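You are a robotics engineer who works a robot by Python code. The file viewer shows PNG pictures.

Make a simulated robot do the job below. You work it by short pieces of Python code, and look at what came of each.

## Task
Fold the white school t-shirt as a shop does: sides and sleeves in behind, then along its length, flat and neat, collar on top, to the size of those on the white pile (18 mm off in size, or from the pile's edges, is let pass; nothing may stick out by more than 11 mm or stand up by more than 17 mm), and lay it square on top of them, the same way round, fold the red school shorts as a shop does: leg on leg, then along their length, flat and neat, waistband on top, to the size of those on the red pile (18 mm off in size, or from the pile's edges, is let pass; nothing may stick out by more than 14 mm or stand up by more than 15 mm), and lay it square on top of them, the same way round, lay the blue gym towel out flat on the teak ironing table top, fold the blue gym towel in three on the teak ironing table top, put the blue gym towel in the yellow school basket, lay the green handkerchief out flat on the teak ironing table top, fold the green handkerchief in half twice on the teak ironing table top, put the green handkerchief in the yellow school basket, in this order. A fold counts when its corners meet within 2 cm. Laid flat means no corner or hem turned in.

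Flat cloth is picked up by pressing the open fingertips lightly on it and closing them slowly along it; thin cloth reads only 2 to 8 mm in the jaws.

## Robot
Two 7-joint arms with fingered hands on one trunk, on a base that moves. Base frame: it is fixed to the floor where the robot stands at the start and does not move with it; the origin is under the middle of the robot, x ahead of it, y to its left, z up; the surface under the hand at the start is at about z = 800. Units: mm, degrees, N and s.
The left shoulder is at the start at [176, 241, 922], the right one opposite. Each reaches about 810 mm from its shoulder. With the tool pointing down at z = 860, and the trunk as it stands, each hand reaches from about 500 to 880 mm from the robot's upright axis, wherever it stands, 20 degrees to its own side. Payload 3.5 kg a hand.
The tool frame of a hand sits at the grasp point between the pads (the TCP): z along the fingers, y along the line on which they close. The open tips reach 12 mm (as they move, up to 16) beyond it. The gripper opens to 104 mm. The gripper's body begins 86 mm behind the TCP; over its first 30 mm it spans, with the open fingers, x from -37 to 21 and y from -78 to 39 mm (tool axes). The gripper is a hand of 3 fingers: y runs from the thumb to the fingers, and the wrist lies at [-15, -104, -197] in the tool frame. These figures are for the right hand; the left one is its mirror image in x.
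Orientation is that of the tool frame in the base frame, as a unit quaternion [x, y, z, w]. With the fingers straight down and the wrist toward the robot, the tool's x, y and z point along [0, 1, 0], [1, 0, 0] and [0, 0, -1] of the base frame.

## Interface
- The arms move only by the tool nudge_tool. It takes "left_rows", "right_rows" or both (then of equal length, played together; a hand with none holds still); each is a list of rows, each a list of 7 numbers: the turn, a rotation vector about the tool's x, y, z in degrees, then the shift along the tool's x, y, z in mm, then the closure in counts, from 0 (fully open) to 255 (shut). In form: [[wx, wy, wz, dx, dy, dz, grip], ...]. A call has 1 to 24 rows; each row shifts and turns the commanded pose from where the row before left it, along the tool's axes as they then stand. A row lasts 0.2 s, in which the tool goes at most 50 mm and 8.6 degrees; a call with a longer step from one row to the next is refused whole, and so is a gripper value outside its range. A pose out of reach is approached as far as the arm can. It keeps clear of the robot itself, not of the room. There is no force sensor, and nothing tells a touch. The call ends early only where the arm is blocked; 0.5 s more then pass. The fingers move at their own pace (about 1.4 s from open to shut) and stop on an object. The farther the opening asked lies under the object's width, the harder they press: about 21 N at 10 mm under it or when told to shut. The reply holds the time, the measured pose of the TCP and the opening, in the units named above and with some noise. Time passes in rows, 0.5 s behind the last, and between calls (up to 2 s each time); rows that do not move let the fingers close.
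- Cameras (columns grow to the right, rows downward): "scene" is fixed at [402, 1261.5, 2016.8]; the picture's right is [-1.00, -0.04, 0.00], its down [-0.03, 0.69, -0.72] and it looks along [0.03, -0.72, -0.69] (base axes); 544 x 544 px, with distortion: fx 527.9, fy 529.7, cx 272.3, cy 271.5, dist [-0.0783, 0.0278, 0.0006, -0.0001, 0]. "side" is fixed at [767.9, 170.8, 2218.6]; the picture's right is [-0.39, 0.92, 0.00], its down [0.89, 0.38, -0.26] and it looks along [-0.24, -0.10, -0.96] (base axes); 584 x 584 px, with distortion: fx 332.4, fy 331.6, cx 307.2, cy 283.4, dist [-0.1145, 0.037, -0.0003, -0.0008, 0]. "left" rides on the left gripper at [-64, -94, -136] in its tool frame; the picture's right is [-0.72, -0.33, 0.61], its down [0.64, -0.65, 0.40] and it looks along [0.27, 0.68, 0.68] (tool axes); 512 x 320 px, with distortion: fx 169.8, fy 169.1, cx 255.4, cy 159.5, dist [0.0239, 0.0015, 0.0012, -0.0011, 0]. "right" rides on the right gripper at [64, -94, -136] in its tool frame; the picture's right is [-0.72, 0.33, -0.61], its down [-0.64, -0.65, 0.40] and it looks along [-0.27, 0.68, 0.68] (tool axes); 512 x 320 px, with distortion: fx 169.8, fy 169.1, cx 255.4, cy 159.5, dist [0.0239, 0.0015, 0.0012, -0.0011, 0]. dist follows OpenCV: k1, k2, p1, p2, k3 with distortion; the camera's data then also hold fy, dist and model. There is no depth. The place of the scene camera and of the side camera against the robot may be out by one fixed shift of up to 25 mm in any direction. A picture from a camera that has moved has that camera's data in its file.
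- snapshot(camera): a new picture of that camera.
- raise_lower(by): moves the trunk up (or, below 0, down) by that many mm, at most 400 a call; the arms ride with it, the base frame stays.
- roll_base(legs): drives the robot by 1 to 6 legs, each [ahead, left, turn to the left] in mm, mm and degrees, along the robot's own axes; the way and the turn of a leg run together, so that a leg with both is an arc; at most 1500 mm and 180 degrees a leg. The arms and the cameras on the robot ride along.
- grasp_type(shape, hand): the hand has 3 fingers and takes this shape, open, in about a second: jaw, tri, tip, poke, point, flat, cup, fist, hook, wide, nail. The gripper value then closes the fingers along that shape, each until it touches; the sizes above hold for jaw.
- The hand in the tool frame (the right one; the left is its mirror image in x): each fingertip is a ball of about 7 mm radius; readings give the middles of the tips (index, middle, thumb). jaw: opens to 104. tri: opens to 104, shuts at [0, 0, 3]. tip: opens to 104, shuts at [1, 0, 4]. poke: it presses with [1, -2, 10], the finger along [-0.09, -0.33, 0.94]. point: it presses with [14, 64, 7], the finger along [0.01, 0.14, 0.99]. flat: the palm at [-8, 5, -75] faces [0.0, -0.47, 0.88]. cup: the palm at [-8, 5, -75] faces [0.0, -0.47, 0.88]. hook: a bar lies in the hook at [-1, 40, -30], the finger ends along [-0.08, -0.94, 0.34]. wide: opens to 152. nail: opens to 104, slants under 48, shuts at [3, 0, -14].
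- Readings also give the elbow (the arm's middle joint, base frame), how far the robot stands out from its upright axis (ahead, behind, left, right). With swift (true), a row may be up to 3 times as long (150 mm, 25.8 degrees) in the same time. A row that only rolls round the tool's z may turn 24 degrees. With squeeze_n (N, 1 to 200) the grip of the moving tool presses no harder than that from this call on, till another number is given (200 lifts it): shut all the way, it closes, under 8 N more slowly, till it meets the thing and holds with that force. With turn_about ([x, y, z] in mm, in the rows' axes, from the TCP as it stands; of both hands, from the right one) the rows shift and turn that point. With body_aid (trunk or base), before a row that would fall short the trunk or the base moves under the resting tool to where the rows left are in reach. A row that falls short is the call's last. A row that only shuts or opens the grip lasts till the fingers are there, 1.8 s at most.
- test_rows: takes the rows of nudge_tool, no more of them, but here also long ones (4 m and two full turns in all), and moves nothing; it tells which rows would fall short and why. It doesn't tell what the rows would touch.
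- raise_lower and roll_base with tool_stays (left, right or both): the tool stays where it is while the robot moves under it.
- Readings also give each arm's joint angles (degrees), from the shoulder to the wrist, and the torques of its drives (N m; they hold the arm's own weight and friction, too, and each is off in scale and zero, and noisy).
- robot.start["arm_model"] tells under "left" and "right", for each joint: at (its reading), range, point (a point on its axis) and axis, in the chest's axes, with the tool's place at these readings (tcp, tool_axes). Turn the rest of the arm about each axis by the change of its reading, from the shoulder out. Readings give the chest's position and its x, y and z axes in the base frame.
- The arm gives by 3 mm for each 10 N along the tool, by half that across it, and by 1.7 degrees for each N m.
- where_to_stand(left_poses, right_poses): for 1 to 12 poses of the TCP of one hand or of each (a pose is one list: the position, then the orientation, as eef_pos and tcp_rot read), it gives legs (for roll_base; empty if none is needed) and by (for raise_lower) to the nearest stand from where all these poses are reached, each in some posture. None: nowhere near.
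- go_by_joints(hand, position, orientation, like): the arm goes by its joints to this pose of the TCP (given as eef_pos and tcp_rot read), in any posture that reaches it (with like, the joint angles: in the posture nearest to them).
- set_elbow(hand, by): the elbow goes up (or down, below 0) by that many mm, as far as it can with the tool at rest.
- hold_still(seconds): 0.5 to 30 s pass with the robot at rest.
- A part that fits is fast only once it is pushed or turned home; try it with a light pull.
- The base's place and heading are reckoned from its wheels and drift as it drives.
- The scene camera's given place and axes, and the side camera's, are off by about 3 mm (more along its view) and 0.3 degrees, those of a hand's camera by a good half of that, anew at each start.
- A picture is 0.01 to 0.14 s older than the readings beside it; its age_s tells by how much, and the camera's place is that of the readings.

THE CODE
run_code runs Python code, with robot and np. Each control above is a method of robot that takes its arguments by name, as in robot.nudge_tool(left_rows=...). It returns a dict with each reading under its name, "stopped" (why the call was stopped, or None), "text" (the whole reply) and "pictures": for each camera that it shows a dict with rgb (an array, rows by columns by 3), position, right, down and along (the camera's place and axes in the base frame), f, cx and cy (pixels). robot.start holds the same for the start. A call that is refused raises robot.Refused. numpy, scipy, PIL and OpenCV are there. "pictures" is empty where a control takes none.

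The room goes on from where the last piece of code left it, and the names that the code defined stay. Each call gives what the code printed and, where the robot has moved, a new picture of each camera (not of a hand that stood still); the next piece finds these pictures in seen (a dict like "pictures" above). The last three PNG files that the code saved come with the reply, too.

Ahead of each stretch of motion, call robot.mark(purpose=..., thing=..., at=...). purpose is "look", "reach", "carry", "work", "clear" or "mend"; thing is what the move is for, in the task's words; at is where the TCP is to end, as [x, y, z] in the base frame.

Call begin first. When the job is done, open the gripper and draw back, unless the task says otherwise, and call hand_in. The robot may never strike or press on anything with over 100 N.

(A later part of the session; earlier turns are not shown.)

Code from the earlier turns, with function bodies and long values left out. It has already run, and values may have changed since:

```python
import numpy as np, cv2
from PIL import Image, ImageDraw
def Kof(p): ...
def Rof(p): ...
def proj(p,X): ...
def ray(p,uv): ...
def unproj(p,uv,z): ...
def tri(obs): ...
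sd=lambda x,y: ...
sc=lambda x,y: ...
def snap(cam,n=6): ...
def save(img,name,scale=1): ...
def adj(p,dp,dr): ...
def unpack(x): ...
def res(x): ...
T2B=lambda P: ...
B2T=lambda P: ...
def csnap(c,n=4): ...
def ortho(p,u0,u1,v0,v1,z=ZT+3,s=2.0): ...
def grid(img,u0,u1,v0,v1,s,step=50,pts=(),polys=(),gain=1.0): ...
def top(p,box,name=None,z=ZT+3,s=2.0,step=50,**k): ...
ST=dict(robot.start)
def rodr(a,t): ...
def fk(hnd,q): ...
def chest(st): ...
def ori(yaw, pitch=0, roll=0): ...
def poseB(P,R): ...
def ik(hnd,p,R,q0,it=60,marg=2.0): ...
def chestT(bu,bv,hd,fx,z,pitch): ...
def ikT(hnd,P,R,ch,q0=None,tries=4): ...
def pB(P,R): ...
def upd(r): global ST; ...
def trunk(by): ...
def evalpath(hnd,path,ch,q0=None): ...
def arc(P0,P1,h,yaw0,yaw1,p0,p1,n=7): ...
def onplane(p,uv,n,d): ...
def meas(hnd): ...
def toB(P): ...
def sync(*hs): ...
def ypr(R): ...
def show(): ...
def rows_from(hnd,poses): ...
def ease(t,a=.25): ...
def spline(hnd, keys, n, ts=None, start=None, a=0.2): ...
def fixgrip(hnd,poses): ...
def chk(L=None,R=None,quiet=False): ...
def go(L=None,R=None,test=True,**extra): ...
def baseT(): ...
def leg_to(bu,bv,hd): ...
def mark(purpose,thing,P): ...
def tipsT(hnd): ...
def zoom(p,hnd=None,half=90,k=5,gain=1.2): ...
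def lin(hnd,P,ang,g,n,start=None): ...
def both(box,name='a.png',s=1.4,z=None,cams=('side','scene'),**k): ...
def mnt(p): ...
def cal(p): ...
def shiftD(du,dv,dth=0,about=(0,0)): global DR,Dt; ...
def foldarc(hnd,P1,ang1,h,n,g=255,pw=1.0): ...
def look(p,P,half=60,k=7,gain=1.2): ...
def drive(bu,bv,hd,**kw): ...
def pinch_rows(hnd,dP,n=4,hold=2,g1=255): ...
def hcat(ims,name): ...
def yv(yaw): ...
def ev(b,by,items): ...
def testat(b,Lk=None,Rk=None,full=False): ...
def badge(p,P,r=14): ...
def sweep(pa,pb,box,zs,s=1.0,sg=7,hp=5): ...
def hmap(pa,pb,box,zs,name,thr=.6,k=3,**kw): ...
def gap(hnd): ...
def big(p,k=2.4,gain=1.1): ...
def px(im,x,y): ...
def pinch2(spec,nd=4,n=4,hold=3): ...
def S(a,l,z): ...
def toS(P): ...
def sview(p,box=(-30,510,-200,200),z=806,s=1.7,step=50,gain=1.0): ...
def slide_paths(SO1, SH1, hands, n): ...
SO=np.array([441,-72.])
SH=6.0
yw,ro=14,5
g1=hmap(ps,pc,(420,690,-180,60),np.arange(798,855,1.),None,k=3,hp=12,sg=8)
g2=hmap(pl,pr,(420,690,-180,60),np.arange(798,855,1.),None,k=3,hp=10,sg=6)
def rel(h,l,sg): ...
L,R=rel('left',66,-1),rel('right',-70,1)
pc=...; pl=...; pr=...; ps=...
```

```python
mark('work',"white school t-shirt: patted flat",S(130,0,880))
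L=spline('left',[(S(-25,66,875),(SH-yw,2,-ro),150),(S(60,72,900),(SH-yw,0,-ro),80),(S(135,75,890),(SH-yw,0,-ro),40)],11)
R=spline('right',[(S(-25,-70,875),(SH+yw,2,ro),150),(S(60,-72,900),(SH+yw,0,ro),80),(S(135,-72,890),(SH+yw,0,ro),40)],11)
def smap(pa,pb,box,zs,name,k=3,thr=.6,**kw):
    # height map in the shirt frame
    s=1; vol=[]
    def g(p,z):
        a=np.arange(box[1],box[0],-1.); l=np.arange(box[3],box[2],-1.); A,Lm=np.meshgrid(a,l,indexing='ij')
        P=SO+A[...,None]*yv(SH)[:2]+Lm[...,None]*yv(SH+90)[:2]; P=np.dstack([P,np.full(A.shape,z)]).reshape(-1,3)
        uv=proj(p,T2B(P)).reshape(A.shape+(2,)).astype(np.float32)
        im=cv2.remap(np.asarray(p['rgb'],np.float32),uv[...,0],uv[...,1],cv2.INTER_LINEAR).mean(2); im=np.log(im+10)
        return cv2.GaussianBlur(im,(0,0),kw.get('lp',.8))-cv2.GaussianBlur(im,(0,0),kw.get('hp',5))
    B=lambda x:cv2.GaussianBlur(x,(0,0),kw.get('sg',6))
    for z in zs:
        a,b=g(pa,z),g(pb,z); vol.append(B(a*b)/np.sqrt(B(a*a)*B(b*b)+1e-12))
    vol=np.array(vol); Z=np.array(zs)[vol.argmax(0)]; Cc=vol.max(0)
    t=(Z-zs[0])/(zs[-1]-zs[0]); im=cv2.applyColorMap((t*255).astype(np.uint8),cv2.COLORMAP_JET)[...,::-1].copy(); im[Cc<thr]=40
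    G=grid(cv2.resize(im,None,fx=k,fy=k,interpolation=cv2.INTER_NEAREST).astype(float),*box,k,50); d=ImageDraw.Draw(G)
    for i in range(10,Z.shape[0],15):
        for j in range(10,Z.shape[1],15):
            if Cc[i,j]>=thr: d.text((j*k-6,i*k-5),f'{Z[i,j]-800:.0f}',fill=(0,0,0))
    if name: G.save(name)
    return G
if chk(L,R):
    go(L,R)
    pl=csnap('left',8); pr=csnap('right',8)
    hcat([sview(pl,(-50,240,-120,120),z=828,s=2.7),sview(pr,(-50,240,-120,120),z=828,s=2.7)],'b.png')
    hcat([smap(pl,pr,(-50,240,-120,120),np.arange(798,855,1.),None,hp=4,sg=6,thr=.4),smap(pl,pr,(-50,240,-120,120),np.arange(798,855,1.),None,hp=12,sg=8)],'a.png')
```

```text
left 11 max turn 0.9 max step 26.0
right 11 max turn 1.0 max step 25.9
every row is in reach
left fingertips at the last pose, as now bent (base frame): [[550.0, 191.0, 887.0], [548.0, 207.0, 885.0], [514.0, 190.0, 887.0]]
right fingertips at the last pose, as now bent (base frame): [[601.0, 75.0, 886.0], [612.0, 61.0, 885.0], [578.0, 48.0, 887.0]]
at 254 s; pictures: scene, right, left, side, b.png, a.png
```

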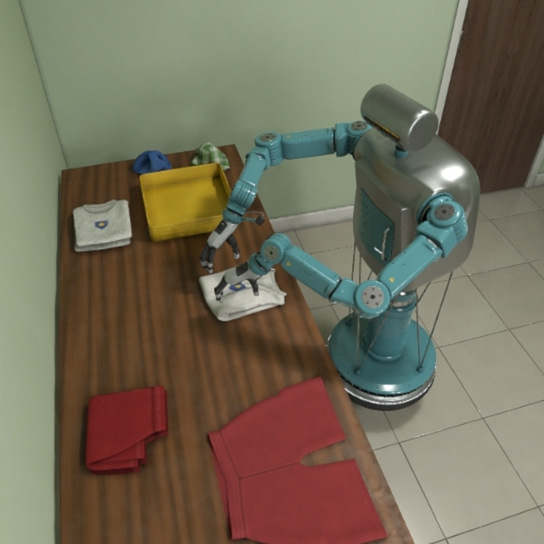

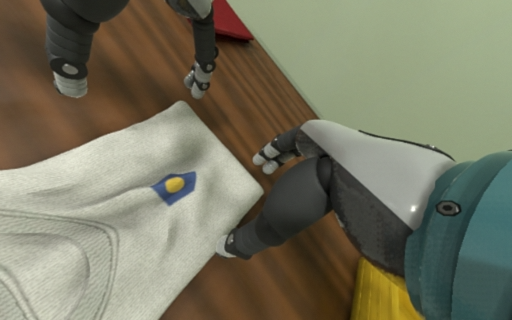

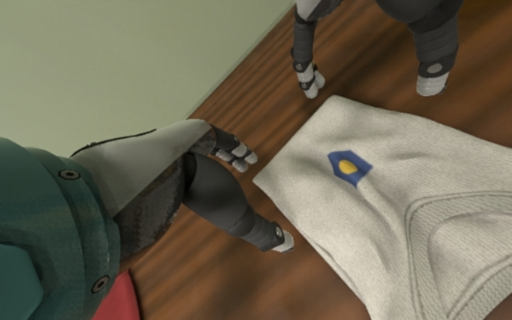

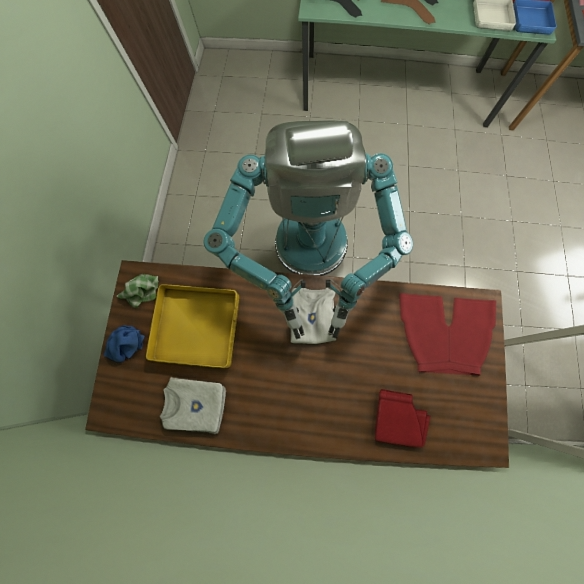

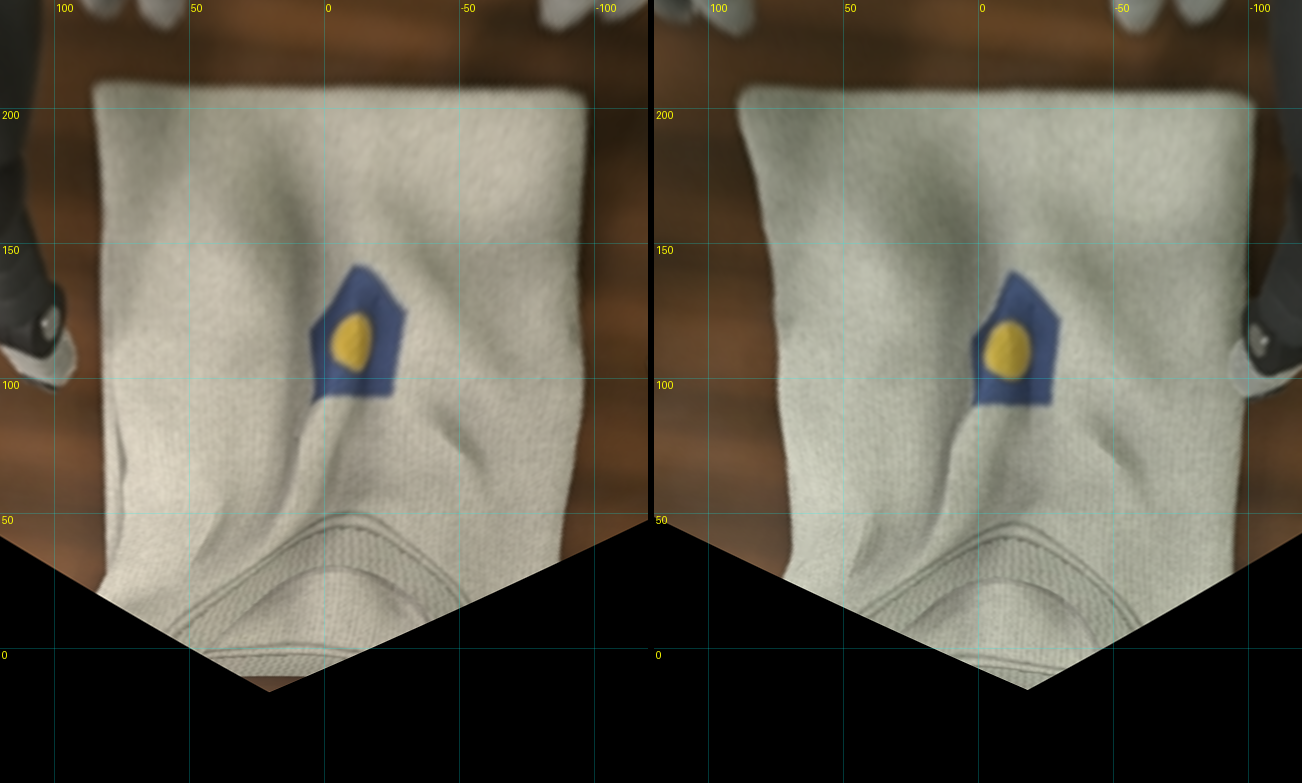

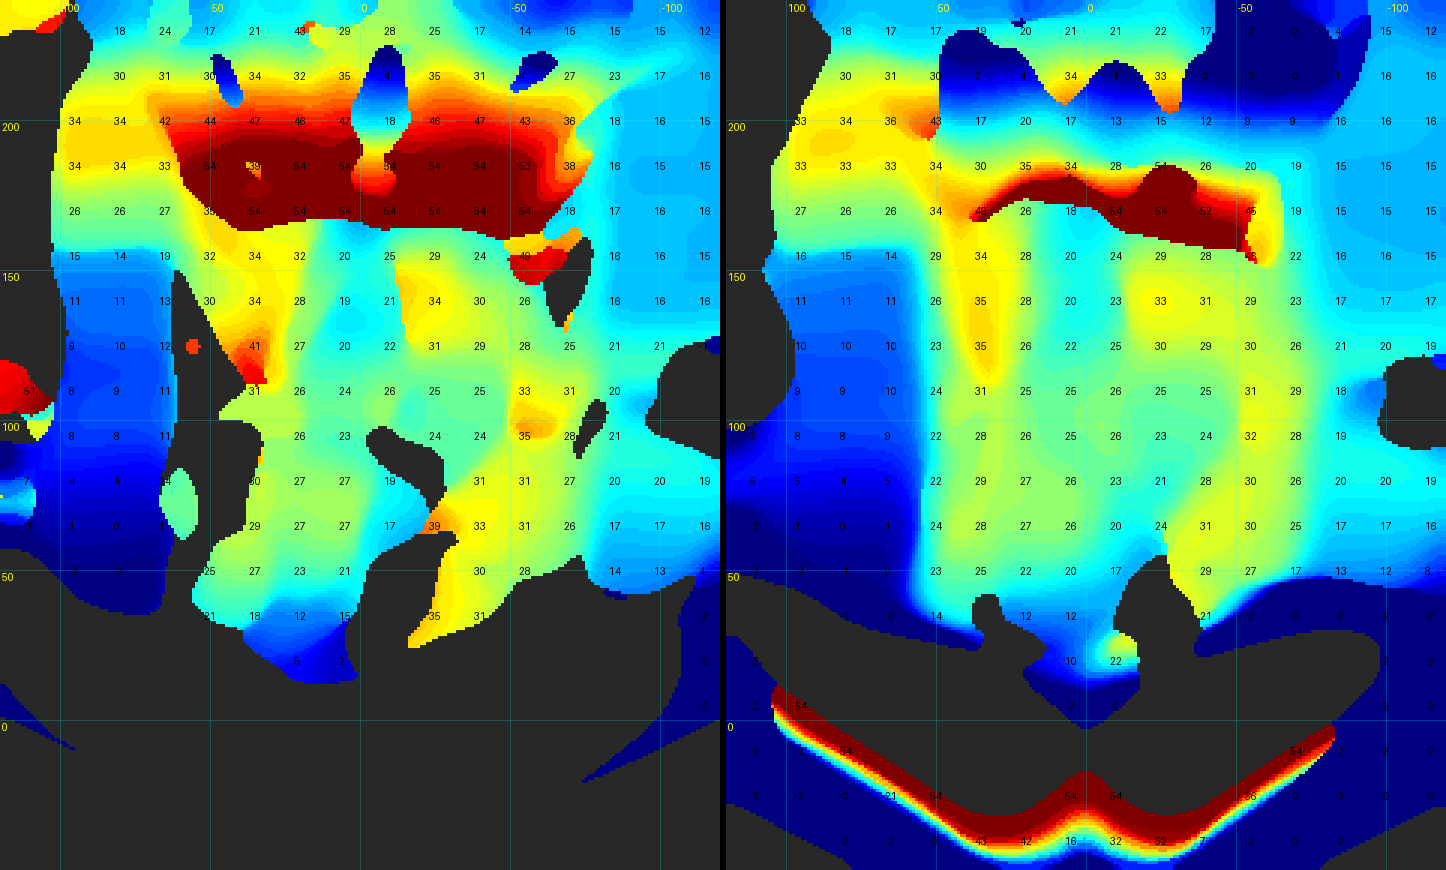

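```python
import time, inspect
show()
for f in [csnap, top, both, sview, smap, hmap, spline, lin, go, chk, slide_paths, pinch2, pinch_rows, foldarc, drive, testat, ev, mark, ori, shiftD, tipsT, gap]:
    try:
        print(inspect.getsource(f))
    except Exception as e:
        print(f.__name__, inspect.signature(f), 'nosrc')
```

```text
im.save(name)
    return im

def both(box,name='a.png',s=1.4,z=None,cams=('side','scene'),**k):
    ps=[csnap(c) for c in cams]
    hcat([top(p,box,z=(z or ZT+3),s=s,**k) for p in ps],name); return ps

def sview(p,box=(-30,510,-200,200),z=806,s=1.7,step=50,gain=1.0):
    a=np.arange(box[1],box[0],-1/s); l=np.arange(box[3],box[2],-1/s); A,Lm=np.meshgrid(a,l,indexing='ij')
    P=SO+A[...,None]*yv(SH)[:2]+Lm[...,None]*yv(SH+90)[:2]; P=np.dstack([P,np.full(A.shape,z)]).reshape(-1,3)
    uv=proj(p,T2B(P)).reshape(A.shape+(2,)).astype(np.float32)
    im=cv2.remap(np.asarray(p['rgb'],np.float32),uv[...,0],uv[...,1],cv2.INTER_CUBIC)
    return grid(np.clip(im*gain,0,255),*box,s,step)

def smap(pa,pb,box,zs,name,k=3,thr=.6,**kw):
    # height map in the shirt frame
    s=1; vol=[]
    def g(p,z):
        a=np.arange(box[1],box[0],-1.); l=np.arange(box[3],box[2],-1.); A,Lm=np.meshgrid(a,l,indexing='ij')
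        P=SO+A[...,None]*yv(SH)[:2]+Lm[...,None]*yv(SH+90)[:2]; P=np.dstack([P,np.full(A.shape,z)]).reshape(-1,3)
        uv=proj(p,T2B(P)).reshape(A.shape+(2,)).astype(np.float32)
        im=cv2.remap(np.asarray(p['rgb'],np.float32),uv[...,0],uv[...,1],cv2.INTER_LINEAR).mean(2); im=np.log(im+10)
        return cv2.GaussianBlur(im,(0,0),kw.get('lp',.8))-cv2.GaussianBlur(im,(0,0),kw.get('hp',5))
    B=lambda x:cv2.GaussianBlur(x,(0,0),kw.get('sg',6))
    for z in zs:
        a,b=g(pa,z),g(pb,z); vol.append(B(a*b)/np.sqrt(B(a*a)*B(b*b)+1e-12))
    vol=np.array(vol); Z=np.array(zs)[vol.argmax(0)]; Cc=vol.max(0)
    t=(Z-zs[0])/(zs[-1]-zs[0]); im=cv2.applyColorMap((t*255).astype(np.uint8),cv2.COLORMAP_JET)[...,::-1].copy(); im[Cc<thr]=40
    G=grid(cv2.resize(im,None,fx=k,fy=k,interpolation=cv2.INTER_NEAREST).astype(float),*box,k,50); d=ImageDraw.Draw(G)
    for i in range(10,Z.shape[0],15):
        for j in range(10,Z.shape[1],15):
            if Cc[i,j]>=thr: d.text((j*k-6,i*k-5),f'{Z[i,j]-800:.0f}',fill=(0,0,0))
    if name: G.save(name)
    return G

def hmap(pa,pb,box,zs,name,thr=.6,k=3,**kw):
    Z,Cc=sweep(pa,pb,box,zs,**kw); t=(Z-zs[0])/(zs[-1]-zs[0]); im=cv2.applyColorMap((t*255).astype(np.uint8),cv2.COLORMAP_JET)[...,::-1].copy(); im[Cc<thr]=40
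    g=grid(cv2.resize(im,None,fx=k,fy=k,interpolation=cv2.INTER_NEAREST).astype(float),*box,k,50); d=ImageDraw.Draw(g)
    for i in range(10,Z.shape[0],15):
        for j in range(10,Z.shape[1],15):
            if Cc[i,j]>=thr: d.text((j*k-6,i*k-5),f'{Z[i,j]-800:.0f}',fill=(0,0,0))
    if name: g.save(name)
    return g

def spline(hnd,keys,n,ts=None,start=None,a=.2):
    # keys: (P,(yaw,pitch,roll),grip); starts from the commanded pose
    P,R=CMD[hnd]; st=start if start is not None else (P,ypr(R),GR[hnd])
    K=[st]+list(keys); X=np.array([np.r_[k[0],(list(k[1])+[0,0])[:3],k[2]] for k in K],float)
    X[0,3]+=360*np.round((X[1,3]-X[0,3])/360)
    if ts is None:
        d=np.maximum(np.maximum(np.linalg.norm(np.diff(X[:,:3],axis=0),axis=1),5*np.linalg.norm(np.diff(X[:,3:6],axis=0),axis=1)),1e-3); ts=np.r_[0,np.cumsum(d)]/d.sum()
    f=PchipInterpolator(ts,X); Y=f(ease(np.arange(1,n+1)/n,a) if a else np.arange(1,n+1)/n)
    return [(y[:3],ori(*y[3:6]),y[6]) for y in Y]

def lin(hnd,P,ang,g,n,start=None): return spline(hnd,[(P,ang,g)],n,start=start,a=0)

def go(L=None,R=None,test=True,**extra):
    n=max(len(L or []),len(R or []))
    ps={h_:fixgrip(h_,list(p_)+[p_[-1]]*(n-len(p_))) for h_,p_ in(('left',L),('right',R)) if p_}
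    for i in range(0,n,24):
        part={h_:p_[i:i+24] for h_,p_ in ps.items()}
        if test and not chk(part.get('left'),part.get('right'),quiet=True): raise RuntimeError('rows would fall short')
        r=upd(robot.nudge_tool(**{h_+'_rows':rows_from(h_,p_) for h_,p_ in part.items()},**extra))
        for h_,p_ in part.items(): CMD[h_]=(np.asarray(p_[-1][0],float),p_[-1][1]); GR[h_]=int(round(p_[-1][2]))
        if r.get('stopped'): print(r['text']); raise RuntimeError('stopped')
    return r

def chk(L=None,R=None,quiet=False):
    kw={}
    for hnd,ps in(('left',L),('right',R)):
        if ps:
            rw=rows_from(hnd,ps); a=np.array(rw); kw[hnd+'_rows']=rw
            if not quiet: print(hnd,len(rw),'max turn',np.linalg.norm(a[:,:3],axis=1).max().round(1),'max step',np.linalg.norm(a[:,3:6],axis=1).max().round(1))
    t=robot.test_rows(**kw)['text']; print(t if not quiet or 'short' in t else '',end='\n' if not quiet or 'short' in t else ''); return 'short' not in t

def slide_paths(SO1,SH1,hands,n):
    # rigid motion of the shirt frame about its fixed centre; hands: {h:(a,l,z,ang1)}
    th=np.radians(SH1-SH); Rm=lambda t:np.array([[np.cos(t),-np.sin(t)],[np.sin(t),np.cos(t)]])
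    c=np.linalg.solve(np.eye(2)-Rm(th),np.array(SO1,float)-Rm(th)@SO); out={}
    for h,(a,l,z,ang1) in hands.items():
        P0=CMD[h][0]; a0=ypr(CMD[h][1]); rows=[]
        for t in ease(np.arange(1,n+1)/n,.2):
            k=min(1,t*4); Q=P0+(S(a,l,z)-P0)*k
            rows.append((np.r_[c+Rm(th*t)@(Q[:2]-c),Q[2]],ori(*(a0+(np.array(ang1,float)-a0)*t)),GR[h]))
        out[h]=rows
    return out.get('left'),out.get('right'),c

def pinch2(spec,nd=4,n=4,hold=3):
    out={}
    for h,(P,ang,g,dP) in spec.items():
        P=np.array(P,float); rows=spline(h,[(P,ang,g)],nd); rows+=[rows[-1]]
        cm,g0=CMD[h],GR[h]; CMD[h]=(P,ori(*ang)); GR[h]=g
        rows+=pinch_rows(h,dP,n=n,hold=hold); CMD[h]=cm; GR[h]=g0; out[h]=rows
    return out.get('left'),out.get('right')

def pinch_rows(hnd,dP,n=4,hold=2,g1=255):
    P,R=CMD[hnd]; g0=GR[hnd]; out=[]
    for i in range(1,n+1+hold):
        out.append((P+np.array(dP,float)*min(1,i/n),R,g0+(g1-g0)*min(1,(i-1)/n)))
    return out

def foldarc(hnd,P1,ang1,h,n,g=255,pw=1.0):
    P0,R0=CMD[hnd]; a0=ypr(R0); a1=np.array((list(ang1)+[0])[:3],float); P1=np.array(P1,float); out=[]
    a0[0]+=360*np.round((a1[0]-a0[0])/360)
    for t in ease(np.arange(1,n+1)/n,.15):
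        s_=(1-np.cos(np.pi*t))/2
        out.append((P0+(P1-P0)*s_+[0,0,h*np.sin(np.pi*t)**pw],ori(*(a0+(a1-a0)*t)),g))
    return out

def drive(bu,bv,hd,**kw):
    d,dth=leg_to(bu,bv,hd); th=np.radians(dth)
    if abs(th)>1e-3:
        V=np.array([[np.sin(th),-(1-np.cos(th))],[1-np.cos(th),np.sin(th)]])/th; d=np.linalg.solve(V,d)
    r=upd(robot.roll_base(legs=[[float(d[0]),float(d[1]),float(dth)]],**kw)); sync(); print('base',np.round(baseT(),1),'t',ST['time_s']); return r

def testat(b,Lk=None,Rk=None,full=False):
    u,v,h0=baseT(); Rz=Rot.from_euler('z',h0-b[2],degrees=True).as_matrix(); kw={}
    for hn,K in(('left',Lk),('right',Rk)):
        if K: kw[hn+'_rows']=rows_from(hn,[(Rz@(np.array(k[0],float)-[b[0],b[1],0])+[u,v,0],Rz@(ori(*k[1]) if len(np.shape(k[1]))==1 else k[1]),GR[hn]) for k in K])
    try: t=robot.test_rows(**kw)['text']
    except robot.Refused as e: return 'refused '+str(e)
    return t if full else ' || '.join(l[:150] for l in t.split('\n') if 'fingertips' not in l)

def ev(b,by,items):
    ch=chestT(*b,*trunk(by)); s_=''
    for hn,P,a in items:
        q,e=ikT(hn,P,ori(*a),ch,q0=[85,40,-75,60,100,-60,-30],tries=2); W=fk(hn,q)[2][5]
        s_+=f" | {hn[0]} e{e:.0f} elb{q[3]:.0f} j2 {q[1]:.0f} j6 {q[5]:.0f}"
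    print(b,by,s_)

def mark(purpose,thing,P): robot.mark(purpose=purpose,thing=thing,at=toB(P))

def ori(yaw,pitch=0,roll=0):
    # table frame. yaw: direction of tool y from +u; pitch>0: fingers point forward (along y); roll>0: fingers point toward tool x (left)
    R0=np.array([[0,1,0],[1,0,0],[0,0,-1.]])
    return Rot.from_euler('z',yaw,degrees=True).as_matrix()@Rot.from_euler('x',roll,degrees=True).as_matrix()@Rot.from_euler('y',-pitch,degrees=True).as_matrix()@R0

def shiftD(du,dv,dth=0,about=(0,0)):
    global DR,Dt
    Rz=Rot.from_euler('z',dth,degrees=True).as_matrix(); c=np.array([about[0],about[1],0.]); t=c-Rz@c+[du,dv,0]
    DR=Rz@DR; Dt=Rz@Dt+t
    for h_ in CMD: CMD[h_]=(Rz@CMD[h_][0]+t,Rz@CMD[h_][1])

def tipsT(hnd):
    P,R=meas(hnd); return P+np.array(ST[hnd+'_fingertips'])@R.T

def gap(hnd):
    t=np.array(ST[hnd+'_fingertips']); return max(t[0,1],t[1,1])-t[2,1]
at 254 s; pictures: none, as the robot has not moved
```

```python
show(); print(baseT())
ps=csnap('side'); pc=csnap('scene'); pl=csnap('left'); pr=csnap('right')
top(ps,(300,1150,-1000,800),'a.png',z=803,s=1.05,step=100)
hcat([big(pl,2),big(pr,2)],'b.png')
hcat([big(pc,1.8),big(ps,1.7)],'c.png')
```

```text
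left P [567.5  15.5 889.6] ypr [-8.2  0.1 -5.1] w 88.7 meas-cmd [ 0.1 -1.2 -0.4] tips [[-6.3, 51.5, 4.1], [11.6, 51.2, 3.6], [-0.3, -52.0, 3.5]] tipz [879.2 878.1 879. ]
     q [74.3, 18.7, -56.4, 84.0, 41.4, -76.5, 39.1] tau [13.02, 0.1, 5.75, 2.23, -0.37, 0.61, 0.04]
right P [ 581.7 -130.6  891.6] ypr [19.9  0.1  5. ] w 85.4 meas-cmd [-1.1 -1.2  1.6] tips [[6.1, 49.9, 3.5], [-10.8, 50.1, 4.6], [-0.7, -51.2, 3.0]] tipz [881.7 879.2 881.5]
     q [91.0, 29.0, -82.5, 86.8, 56.8, -62.7, 50.4] tau [19.61, -0.25, 4.3, 1.44, -0.34, 0.7, 0.14]
(np.float64(-61.17634184115042), np.float64(-110.54829908113636), np.float64(6.300000000000001))
(picture shrunk)
(picture shrunk)
at 254 s; pictures: a.png, b.png, c.png
```

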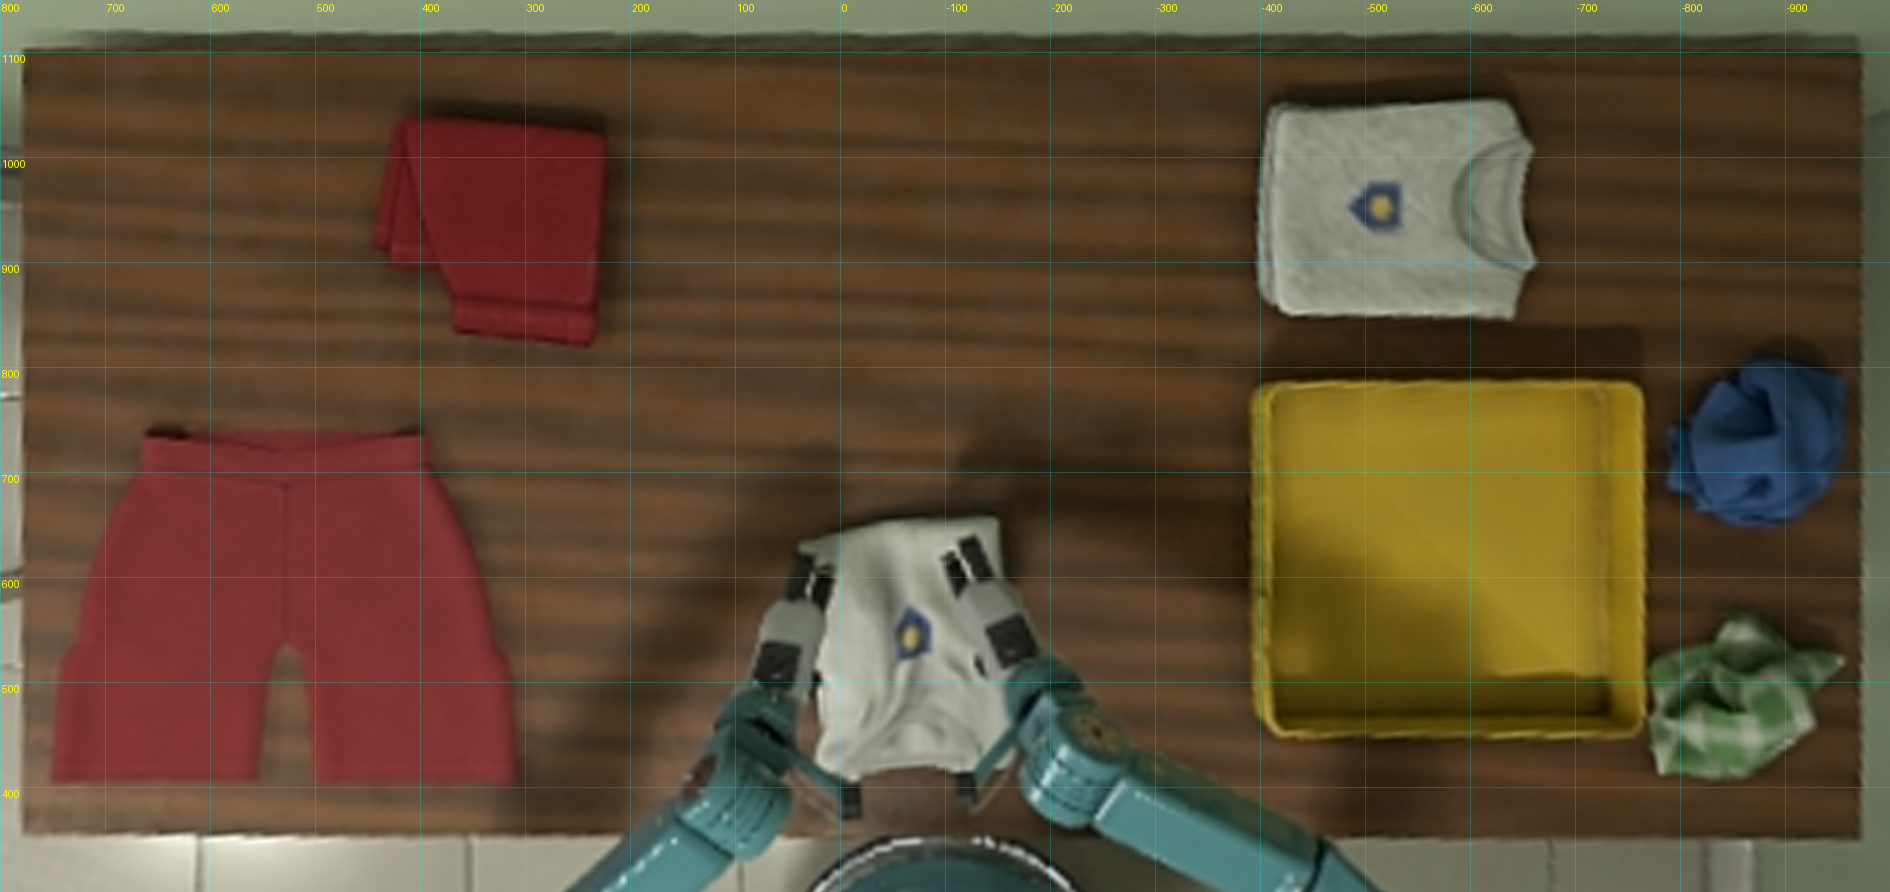

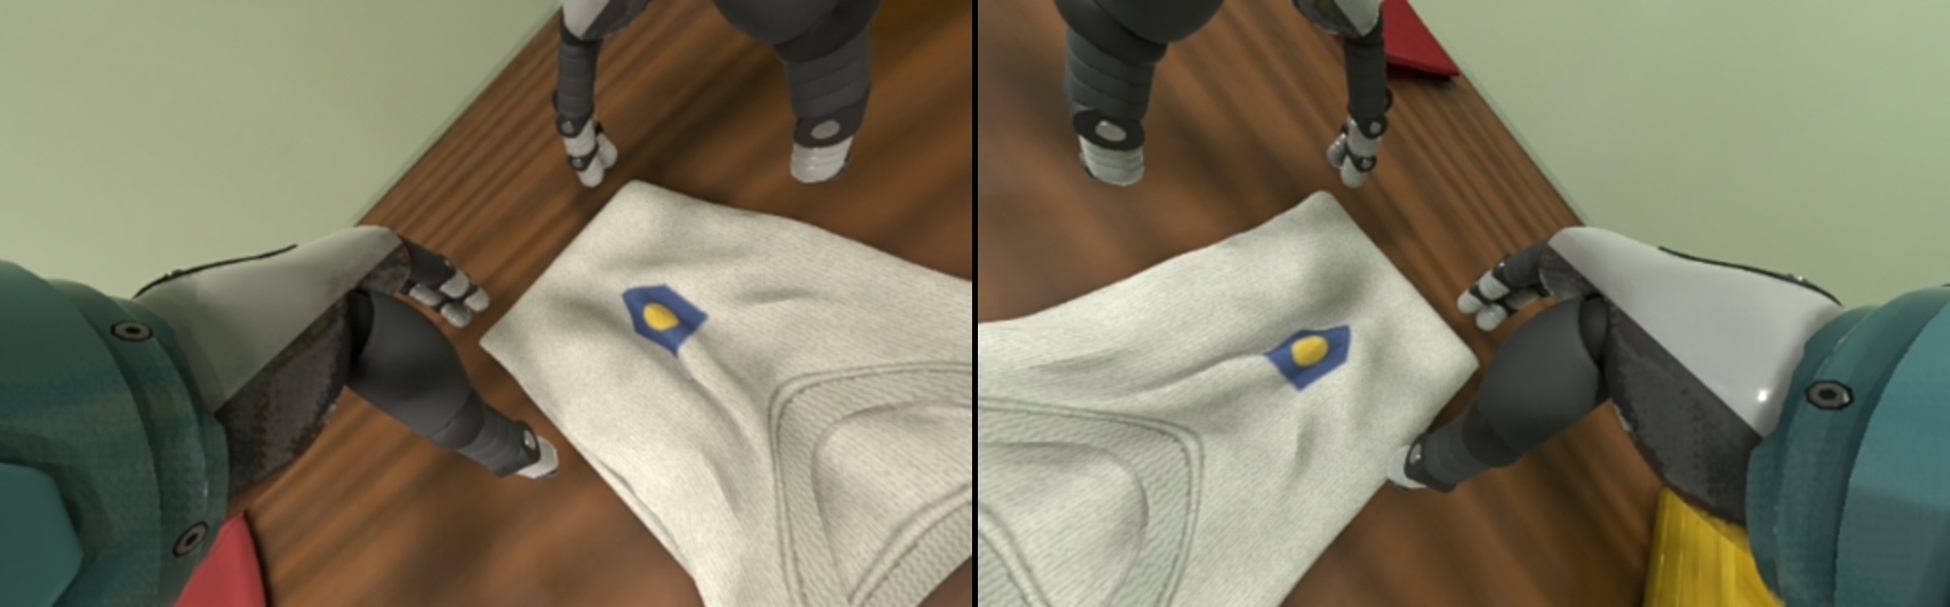

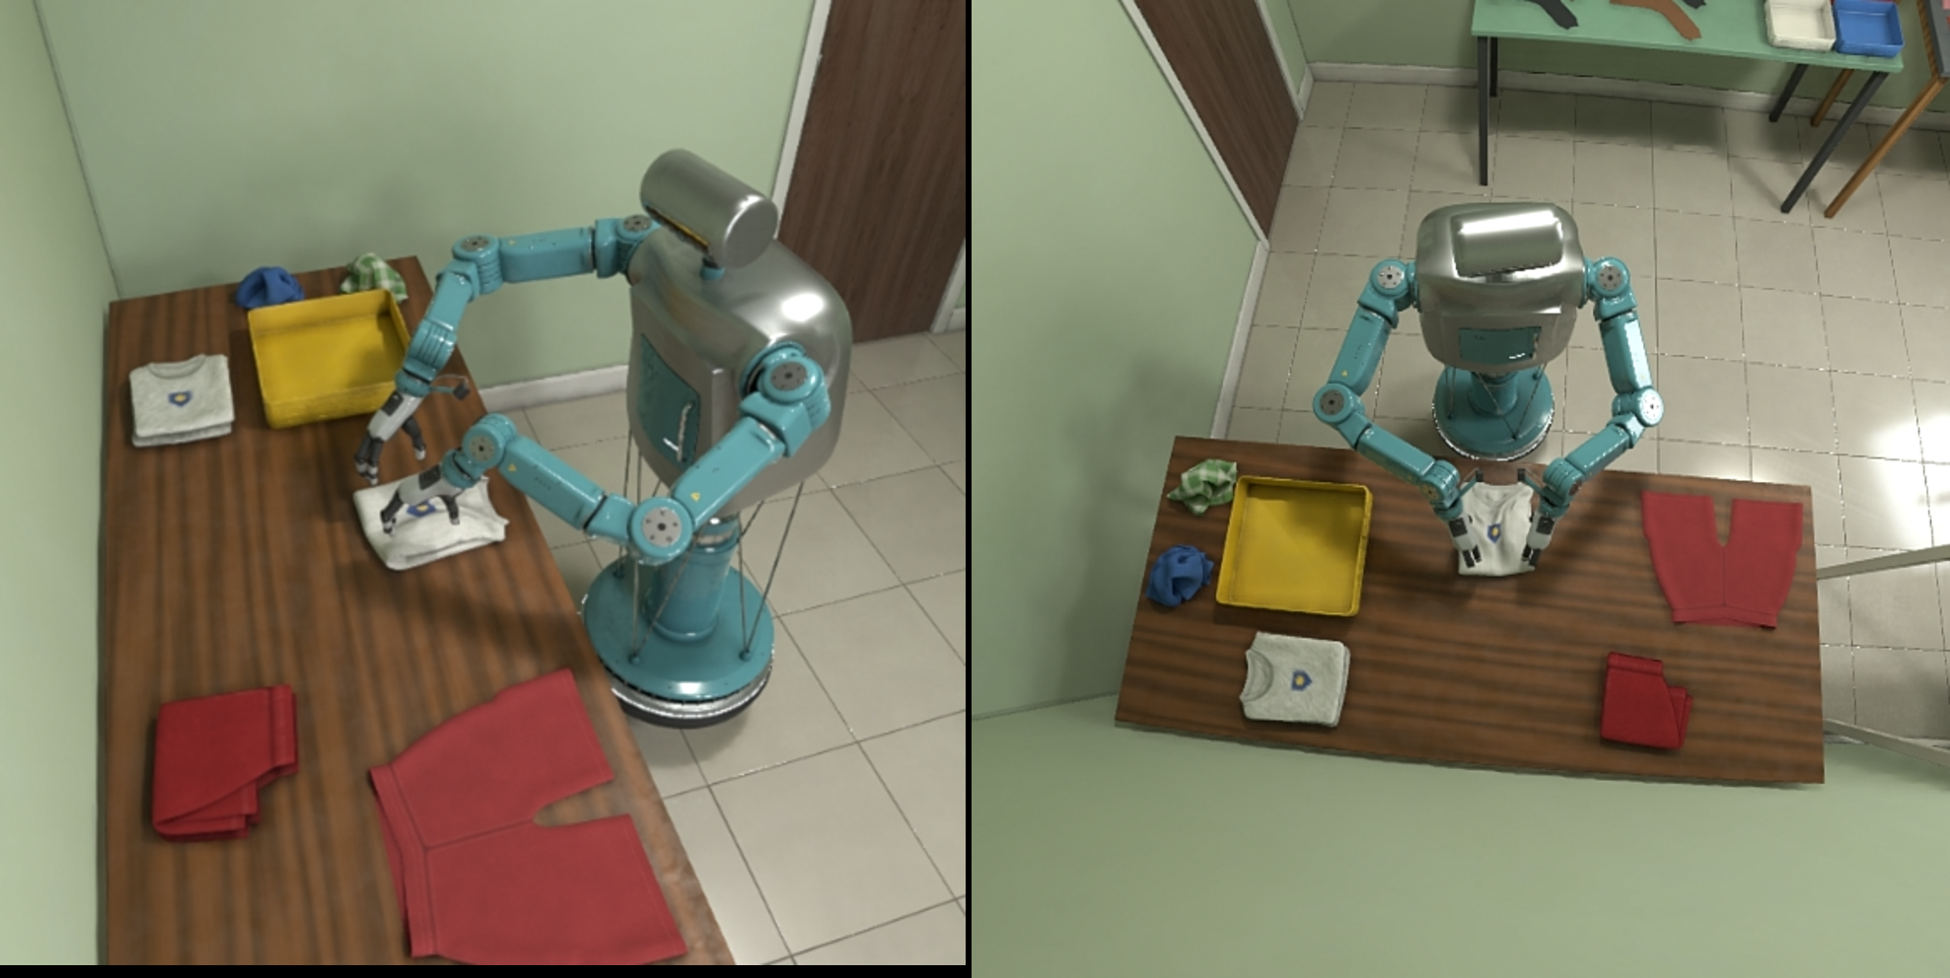

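```python
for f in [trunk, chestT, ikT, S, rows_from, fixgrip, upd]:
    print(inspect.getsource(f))
print([k for k in ST.keys()])
print(ST['text'])
for by in (0,100,150,200,250): print(by,trunk(by))
```

```text
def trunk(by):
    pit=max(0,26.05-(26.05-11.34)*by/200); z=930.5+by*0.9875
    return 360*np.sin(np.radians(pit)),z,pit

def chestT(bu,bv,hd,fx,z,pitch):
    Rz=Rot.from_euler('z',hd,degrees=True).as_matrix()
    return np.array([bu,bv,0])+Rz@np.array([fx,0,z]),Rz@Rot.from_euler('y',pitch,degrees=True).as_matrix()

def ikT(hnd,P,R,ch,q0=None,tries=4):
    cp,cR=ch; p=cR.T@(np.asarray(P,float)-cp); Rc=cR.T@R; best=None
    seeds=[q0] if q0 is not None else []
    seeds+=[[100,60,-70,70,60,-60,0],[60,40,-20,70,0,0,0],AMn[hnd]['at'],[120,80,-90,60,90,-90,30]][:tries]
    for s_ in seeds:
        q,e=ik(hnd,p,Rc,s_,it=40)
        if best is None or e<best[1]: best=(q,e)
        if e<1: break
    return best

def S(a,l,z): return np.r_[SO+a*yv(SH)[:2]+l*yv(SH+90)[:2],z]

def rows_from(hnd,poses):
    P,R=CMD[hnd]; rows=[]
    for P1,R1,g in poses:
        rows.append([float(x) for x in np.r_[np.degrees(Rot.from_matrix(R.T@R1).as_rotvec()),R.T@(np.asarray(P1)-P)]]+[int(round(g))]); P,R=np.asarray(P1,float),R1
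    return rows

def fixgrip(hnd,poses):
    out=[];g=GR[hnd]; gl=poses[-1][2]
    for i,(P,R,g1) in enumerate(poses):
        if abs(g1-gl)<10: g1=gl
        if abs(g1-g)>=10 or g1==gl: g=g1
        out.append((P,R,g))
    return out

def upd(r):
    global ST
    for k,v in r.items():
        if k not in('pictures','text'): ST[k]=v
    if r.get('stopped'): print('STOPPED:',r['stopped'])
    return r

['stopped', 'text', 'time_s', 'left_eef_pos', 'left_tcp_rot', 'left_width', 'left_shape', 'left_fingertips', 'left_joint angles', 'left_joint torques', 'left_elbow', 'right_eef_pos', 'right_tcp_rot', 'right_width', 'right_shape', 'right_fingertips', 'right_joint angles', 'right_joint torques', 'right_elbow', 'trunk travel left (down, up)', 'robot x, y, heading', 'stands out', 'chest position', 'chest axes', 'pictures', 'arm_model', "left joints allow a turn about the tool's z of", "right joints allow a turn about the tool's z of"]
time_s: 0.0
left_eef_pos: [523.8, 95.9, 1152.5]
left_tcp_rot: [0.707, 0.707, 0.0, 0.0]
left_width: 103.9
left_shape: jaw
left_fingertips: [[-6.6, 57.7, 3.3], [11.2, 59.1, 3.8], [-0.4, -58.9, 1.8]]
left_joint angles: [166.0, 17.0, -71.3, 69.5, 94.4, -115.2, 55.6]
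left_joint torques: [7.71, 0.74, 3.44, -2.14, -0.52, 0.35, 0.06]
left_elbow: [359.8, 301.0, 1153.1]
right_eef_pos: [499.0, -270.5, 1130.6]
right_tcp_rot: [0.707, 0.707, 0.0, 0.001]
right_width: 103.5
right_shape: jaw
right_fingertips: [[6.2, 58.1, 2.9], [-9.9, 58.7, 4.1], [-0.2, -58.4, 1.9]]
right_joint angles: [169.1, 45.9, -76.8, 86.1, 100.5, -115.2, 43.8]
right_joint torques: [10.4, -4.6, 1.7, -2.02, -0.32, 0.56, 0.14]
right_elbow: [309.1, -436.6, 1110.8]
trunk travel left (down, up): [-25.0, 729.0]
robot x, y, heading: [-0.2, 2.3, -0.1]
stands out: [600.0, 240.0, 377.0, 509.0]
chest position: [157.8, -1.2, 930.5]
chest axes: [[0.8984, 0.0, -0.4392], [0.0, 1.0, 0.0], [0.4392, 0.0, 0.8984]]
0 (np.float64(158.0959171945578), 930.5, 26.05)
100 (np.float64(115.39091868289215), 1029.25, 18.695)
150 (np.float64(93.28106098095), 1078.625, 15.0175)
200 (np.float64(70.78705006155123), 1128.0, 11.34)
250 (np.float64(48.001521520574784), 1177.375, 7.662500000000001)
at 254 s; pictures: none, as the robot has not moved
```

```python
print(ST['chest position'],ST['chest axes'],ST['stands out'],ST['trunk travel left (down, up)'])
def ev2(b,by,items):
    ch=chestT(*b,*trunk(by)); s_=''
    for hn,P,a in items:
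        R=ori(*a) if len(np.shape(a))==1 else a
        q,e=ikT(hn,P,R,ch,q0=[85,40,-75,60,100,-60,-30],tries=4)
        s_+=f" | {hn[0]} e{e:.0f} q{np.round(q).astype(int).tolist()}"
    print(b,by,s_)
for by in (120,150):
  for b in ((140,-600,0),(140,-640,15),(140,-560,-15)):
    print('A left far'); ev2(b,by,[('left',(1003,-612,860),(-55,0,15)),('right',(890,-612,860),(75,0,0))])
    print('B right far'); ev2(b,by,[('right',(1003,-612,860),(55,0,-15)),('left',(890,-612,860),(-75,0,0))])
    print('C both fwd'); ev2(b,by,[('right',(1003,-612,860),(60,0,-15)),('left',(890,-612,860),(45,0,0))])
```

```text
[40.6, -93.7, 1130.4] [[0.8937, 0.4037, -0.196], [-0.4117, 0.9113, 0.0], [0.1787, 0.0807, 0.9806]] [712.0, 240.0, 390.0, 430.0] [-224.0, 530.0]
A left far
(140, -600, 0) 120  | l e79 q[105, -4, -92, 27, 95, -39, -31] | r e32 q[106, 0, -79, 24, 109, -66, -56]
B right far
(140, -600, 0) 120  | r e73 q[105, -2, -91, 27, 96, -40, -34] | l e36 q[105, -3, -77, 24, 106, -65, -54]
C both fwd
(140, -600, 0) 120  | r e75 q[104, -1, -85, 27, 94, -42, -41] | l e30 q[108, -21, -90, 18, 53, -81, 86]
A left far
(140, -640, 15) 120  | l e133 q[101, -21, -86, 8, 100, -36, -49] | r e0 q[103, 20, -71, 38, 100, -71, -47]
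B right far
(140, -640, 15) 120  | r e25 q[107, 0, -71, 4, 86, -51, -48] | l e80 q[104, -21, -67, 9, 99, -62, -65]
C both fwd
(140, -640, 15) 120  | r e29 q[104, 11, -77, 24, 88, -51, -42] | l e79 q[104, -21, -81, 34, 42, -77, 88]
A left far
(140, -560, -15) 120  | l e31 q[103, 8, -73, 24, 78, -51, -32] | r e80 q[105, -21, -65, 5, 98, -65, -68]
B right far
(140, -560, -15) 120  | r e120 q[102, -21, -88, 9, 104, -35, -51] | l e0 q[104, 15, -72, 33, 100, -70, -47]
C both fwd
(140, -560, -15) 120  | r e126 q[101, -21, -83, 8, 103, -38, -59] | l e0 q[108, -4, -87, 30, 51, -94, 92]
A left far
(140, -600, 0) 150  | l e87 q[98, -12, -82, 9, 95, -38, -46] | r e42 q[101, 0, -81, 24, 110, -62, -58]
B right far
(140, -600, 0) 150  | r e81 q[99, -10, -83, 9, 97, -39, -48] | l e44 q[100, -1, -81, 28, 108, -59, -54]
C both fwd
(140, -600, 0) 150  | r e91 q[98, -2, -85, 26, 93, -39, -43] | l e37 q[103, -21, -90, 17, 51, -77, 87]
A left far
(140, -640, 15) 150  | l e162 q[95, -21, -85, 5, 99, -36, -52] | r e0 q[100, 12, -71, 22, 102, -70, -56]
B right far
(140, -640, 15) 150  | r e38 q[101, 2, -77, 6, 91, -47, -47] | l e93 q[99, -21, -67, 6, 98, -60, -68]
C both fwd
(140, -640, 15) 150  | r e40 q[101, 3, -75, 7, 94, -48, -54] | l e85 q[104, -21, -99, 33, 57, -68, 94]
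A left far
(140, -560, -15) 150  | l e43 q[100, 0, -75, 7, 88, -45, -44] | r e87 q[100, -20, -80, 9, 114, -59, -70]
B right far
(140, -560, -15) 150  | r e141 q[95, -21, -86, 7, 102, -35, -54] | l e2 q[101, 5, -66, 11, 98, -70, -60]
C both fwd
(140, -560, -15) 150  | r e147 q[95, -21, -82, 6, 102, -37, -62] | l e4 q[98, -19, 10, 11, -48, -85, 77]
at 254 s; pictures: none, as the robot has not moved
```

```python
cp=np.array(ST['chest position']); cR=np.array(ST['chest axes']).T
def ov(p,k,name,crop):
    im=Image.fromarray(np.clip(p['rgb'],0,255).astype(np.uint8)).resize((p['rgb'].shape[1]*k,p['rgb'].shape[0]*k),Image.BICUBIC); d=ImageDraw.Draw(im)
    for z,col in((-100,(255,0,0)),(-200,(255,255,0)),(-300,(0,255,0)),(-400,(0,255,255))):
        t=np.linspace(0,2*np.pi,200); P=np.c_[150*np.sign(np.cos(t))*abs(np.cos(t))**.5,170*np.sign(np.sin(t))*abs(np.sin(t))**.5,np.full(200,z)]
        uv=(proj(p,cp+P@cR.T)+.5)*k; d.line([tuple(x) for x in uv],fill=col,width=1)
    return im.crop([c*k for c in crop])
hcat([ov(pc,3,'',(300,70,520,420)),ov(ps,5,'',(230,90,400,300))],'a.png')
```

```text
at 254 s; pictures: a.png
```

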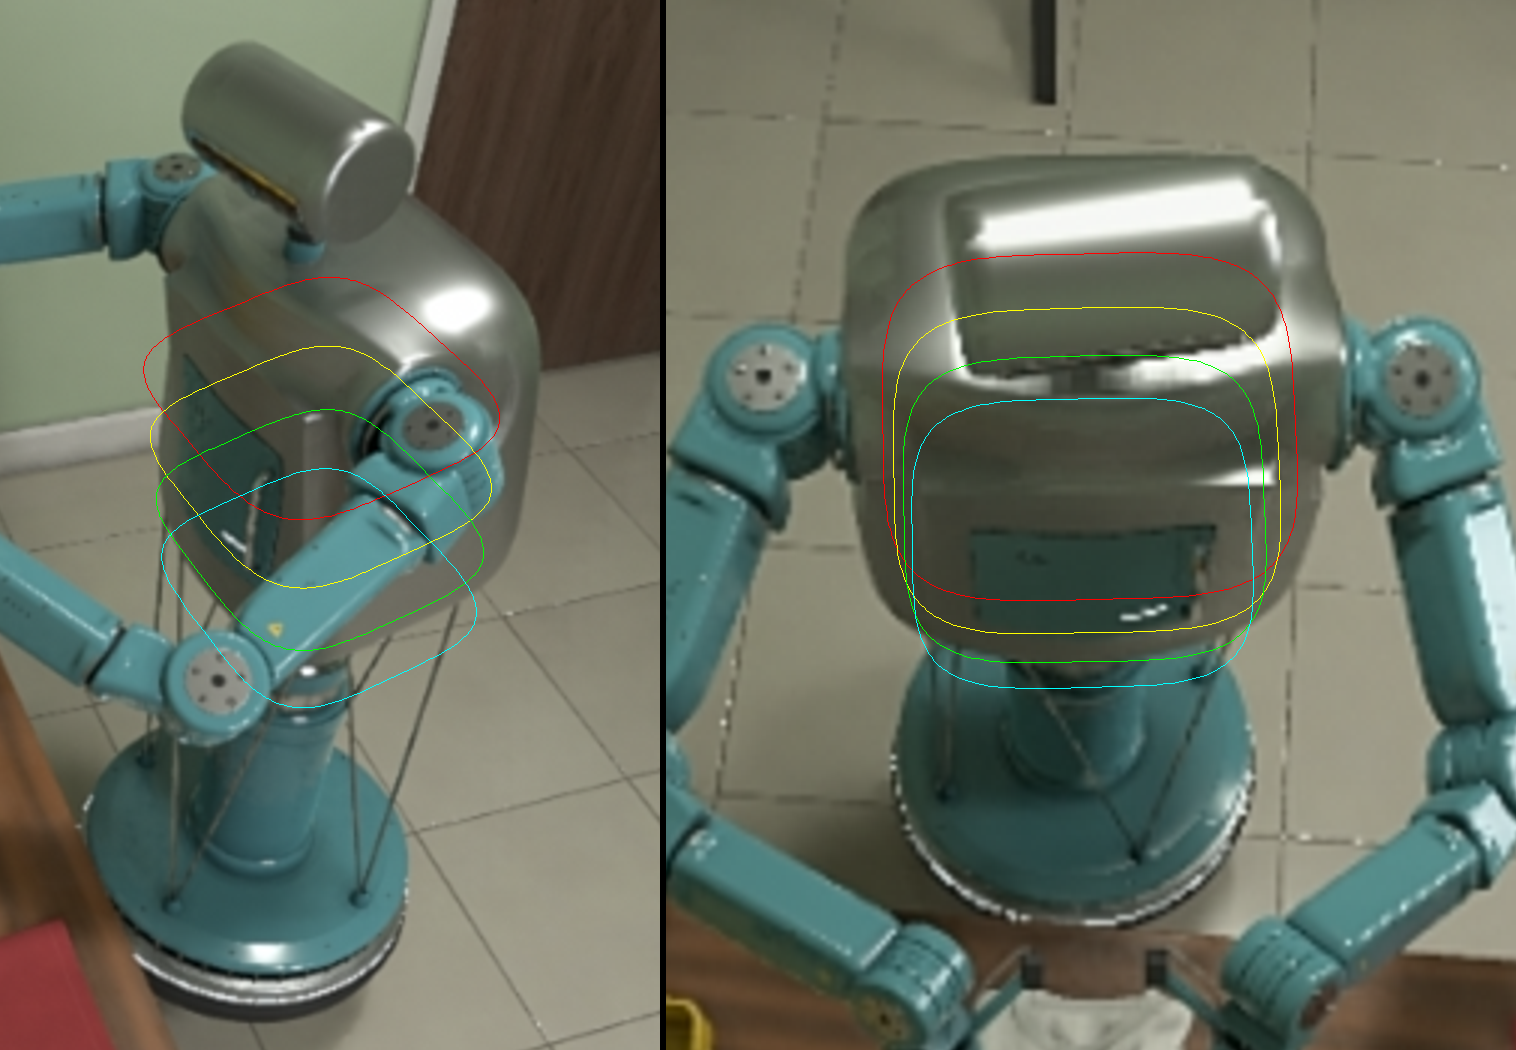

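```python
aL=(SH-22,0,-6); aR=(SH+22,0,6)
L=spline('left',[(S(142,52,852),aL,105),(S(142,50,823),aL,105)],6); R=spline('right',[(S(105,-60,852),aR,105),(S(105,-58,824),aR,105)],6)
L+=[L[-1]]; R+=[R[-1]]
chk(L,R)
mark('work','white school t-shirt',S(142,50,823))
go(L,R); show()
pl=csnap('left'); pr=csnap('right')
hcat([big(pl,1.9),big(pr,1.9)],'b.png')
```

```text
left 7 max turn 3.7 max step 16.1
right 7 max turn 3.5 max step 18.0
every row is in reach
left fingertips at the last pose, as now bent (base frame): [[600.0, 169.0, 820.0], [599.0, 186.0, 818.0], [497.0, 172.0, 820.0]]
right fingertips at the last pose, as now bent (base frame): [[589.0, 100.0, 820.0], [601.0, 88.0, 819.0], [524.0, 22.0, 821.0]]
left P [576.3  -7.  822.8] ypr [-15.9  -0.   -5.9] w 46.9 meas-cmd [-0.7  0.5 -0.2] tips [[-6.2, 30.9, 3.9], [11.4, 31.3, 3.7], [0.2, -25.8, 2.1]] tipz [812.5 810.9 813.7]
     q [69.8, 14.7, -58.4, 73.8, 42.4, -64.8, 28.7] tau [12.71, 0.06, 5.42, 2.86, -0.09, 0.35, 0.02]
right P [ 551.1 -117.8  824.8] ypr [28.1 -0.   5.9] w 60.7 meas-cmd [-0.4  0.9  0.8] tips [[6.4, 38.2, 4.1], [-11.4, 37.1, 3.9], [0.5, -38.8, 2.5]] tipz [814.4 812.7 815.4]
     q [83.2, 30.1, -84.1, 89.2, 53.4, -54.7, 46.1] tau [17.79, -0.25, 3.63, 2.08, -0.15, 0.33, 0.13]
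at 256 s; pictures: scene, right, left, side, b.png
```

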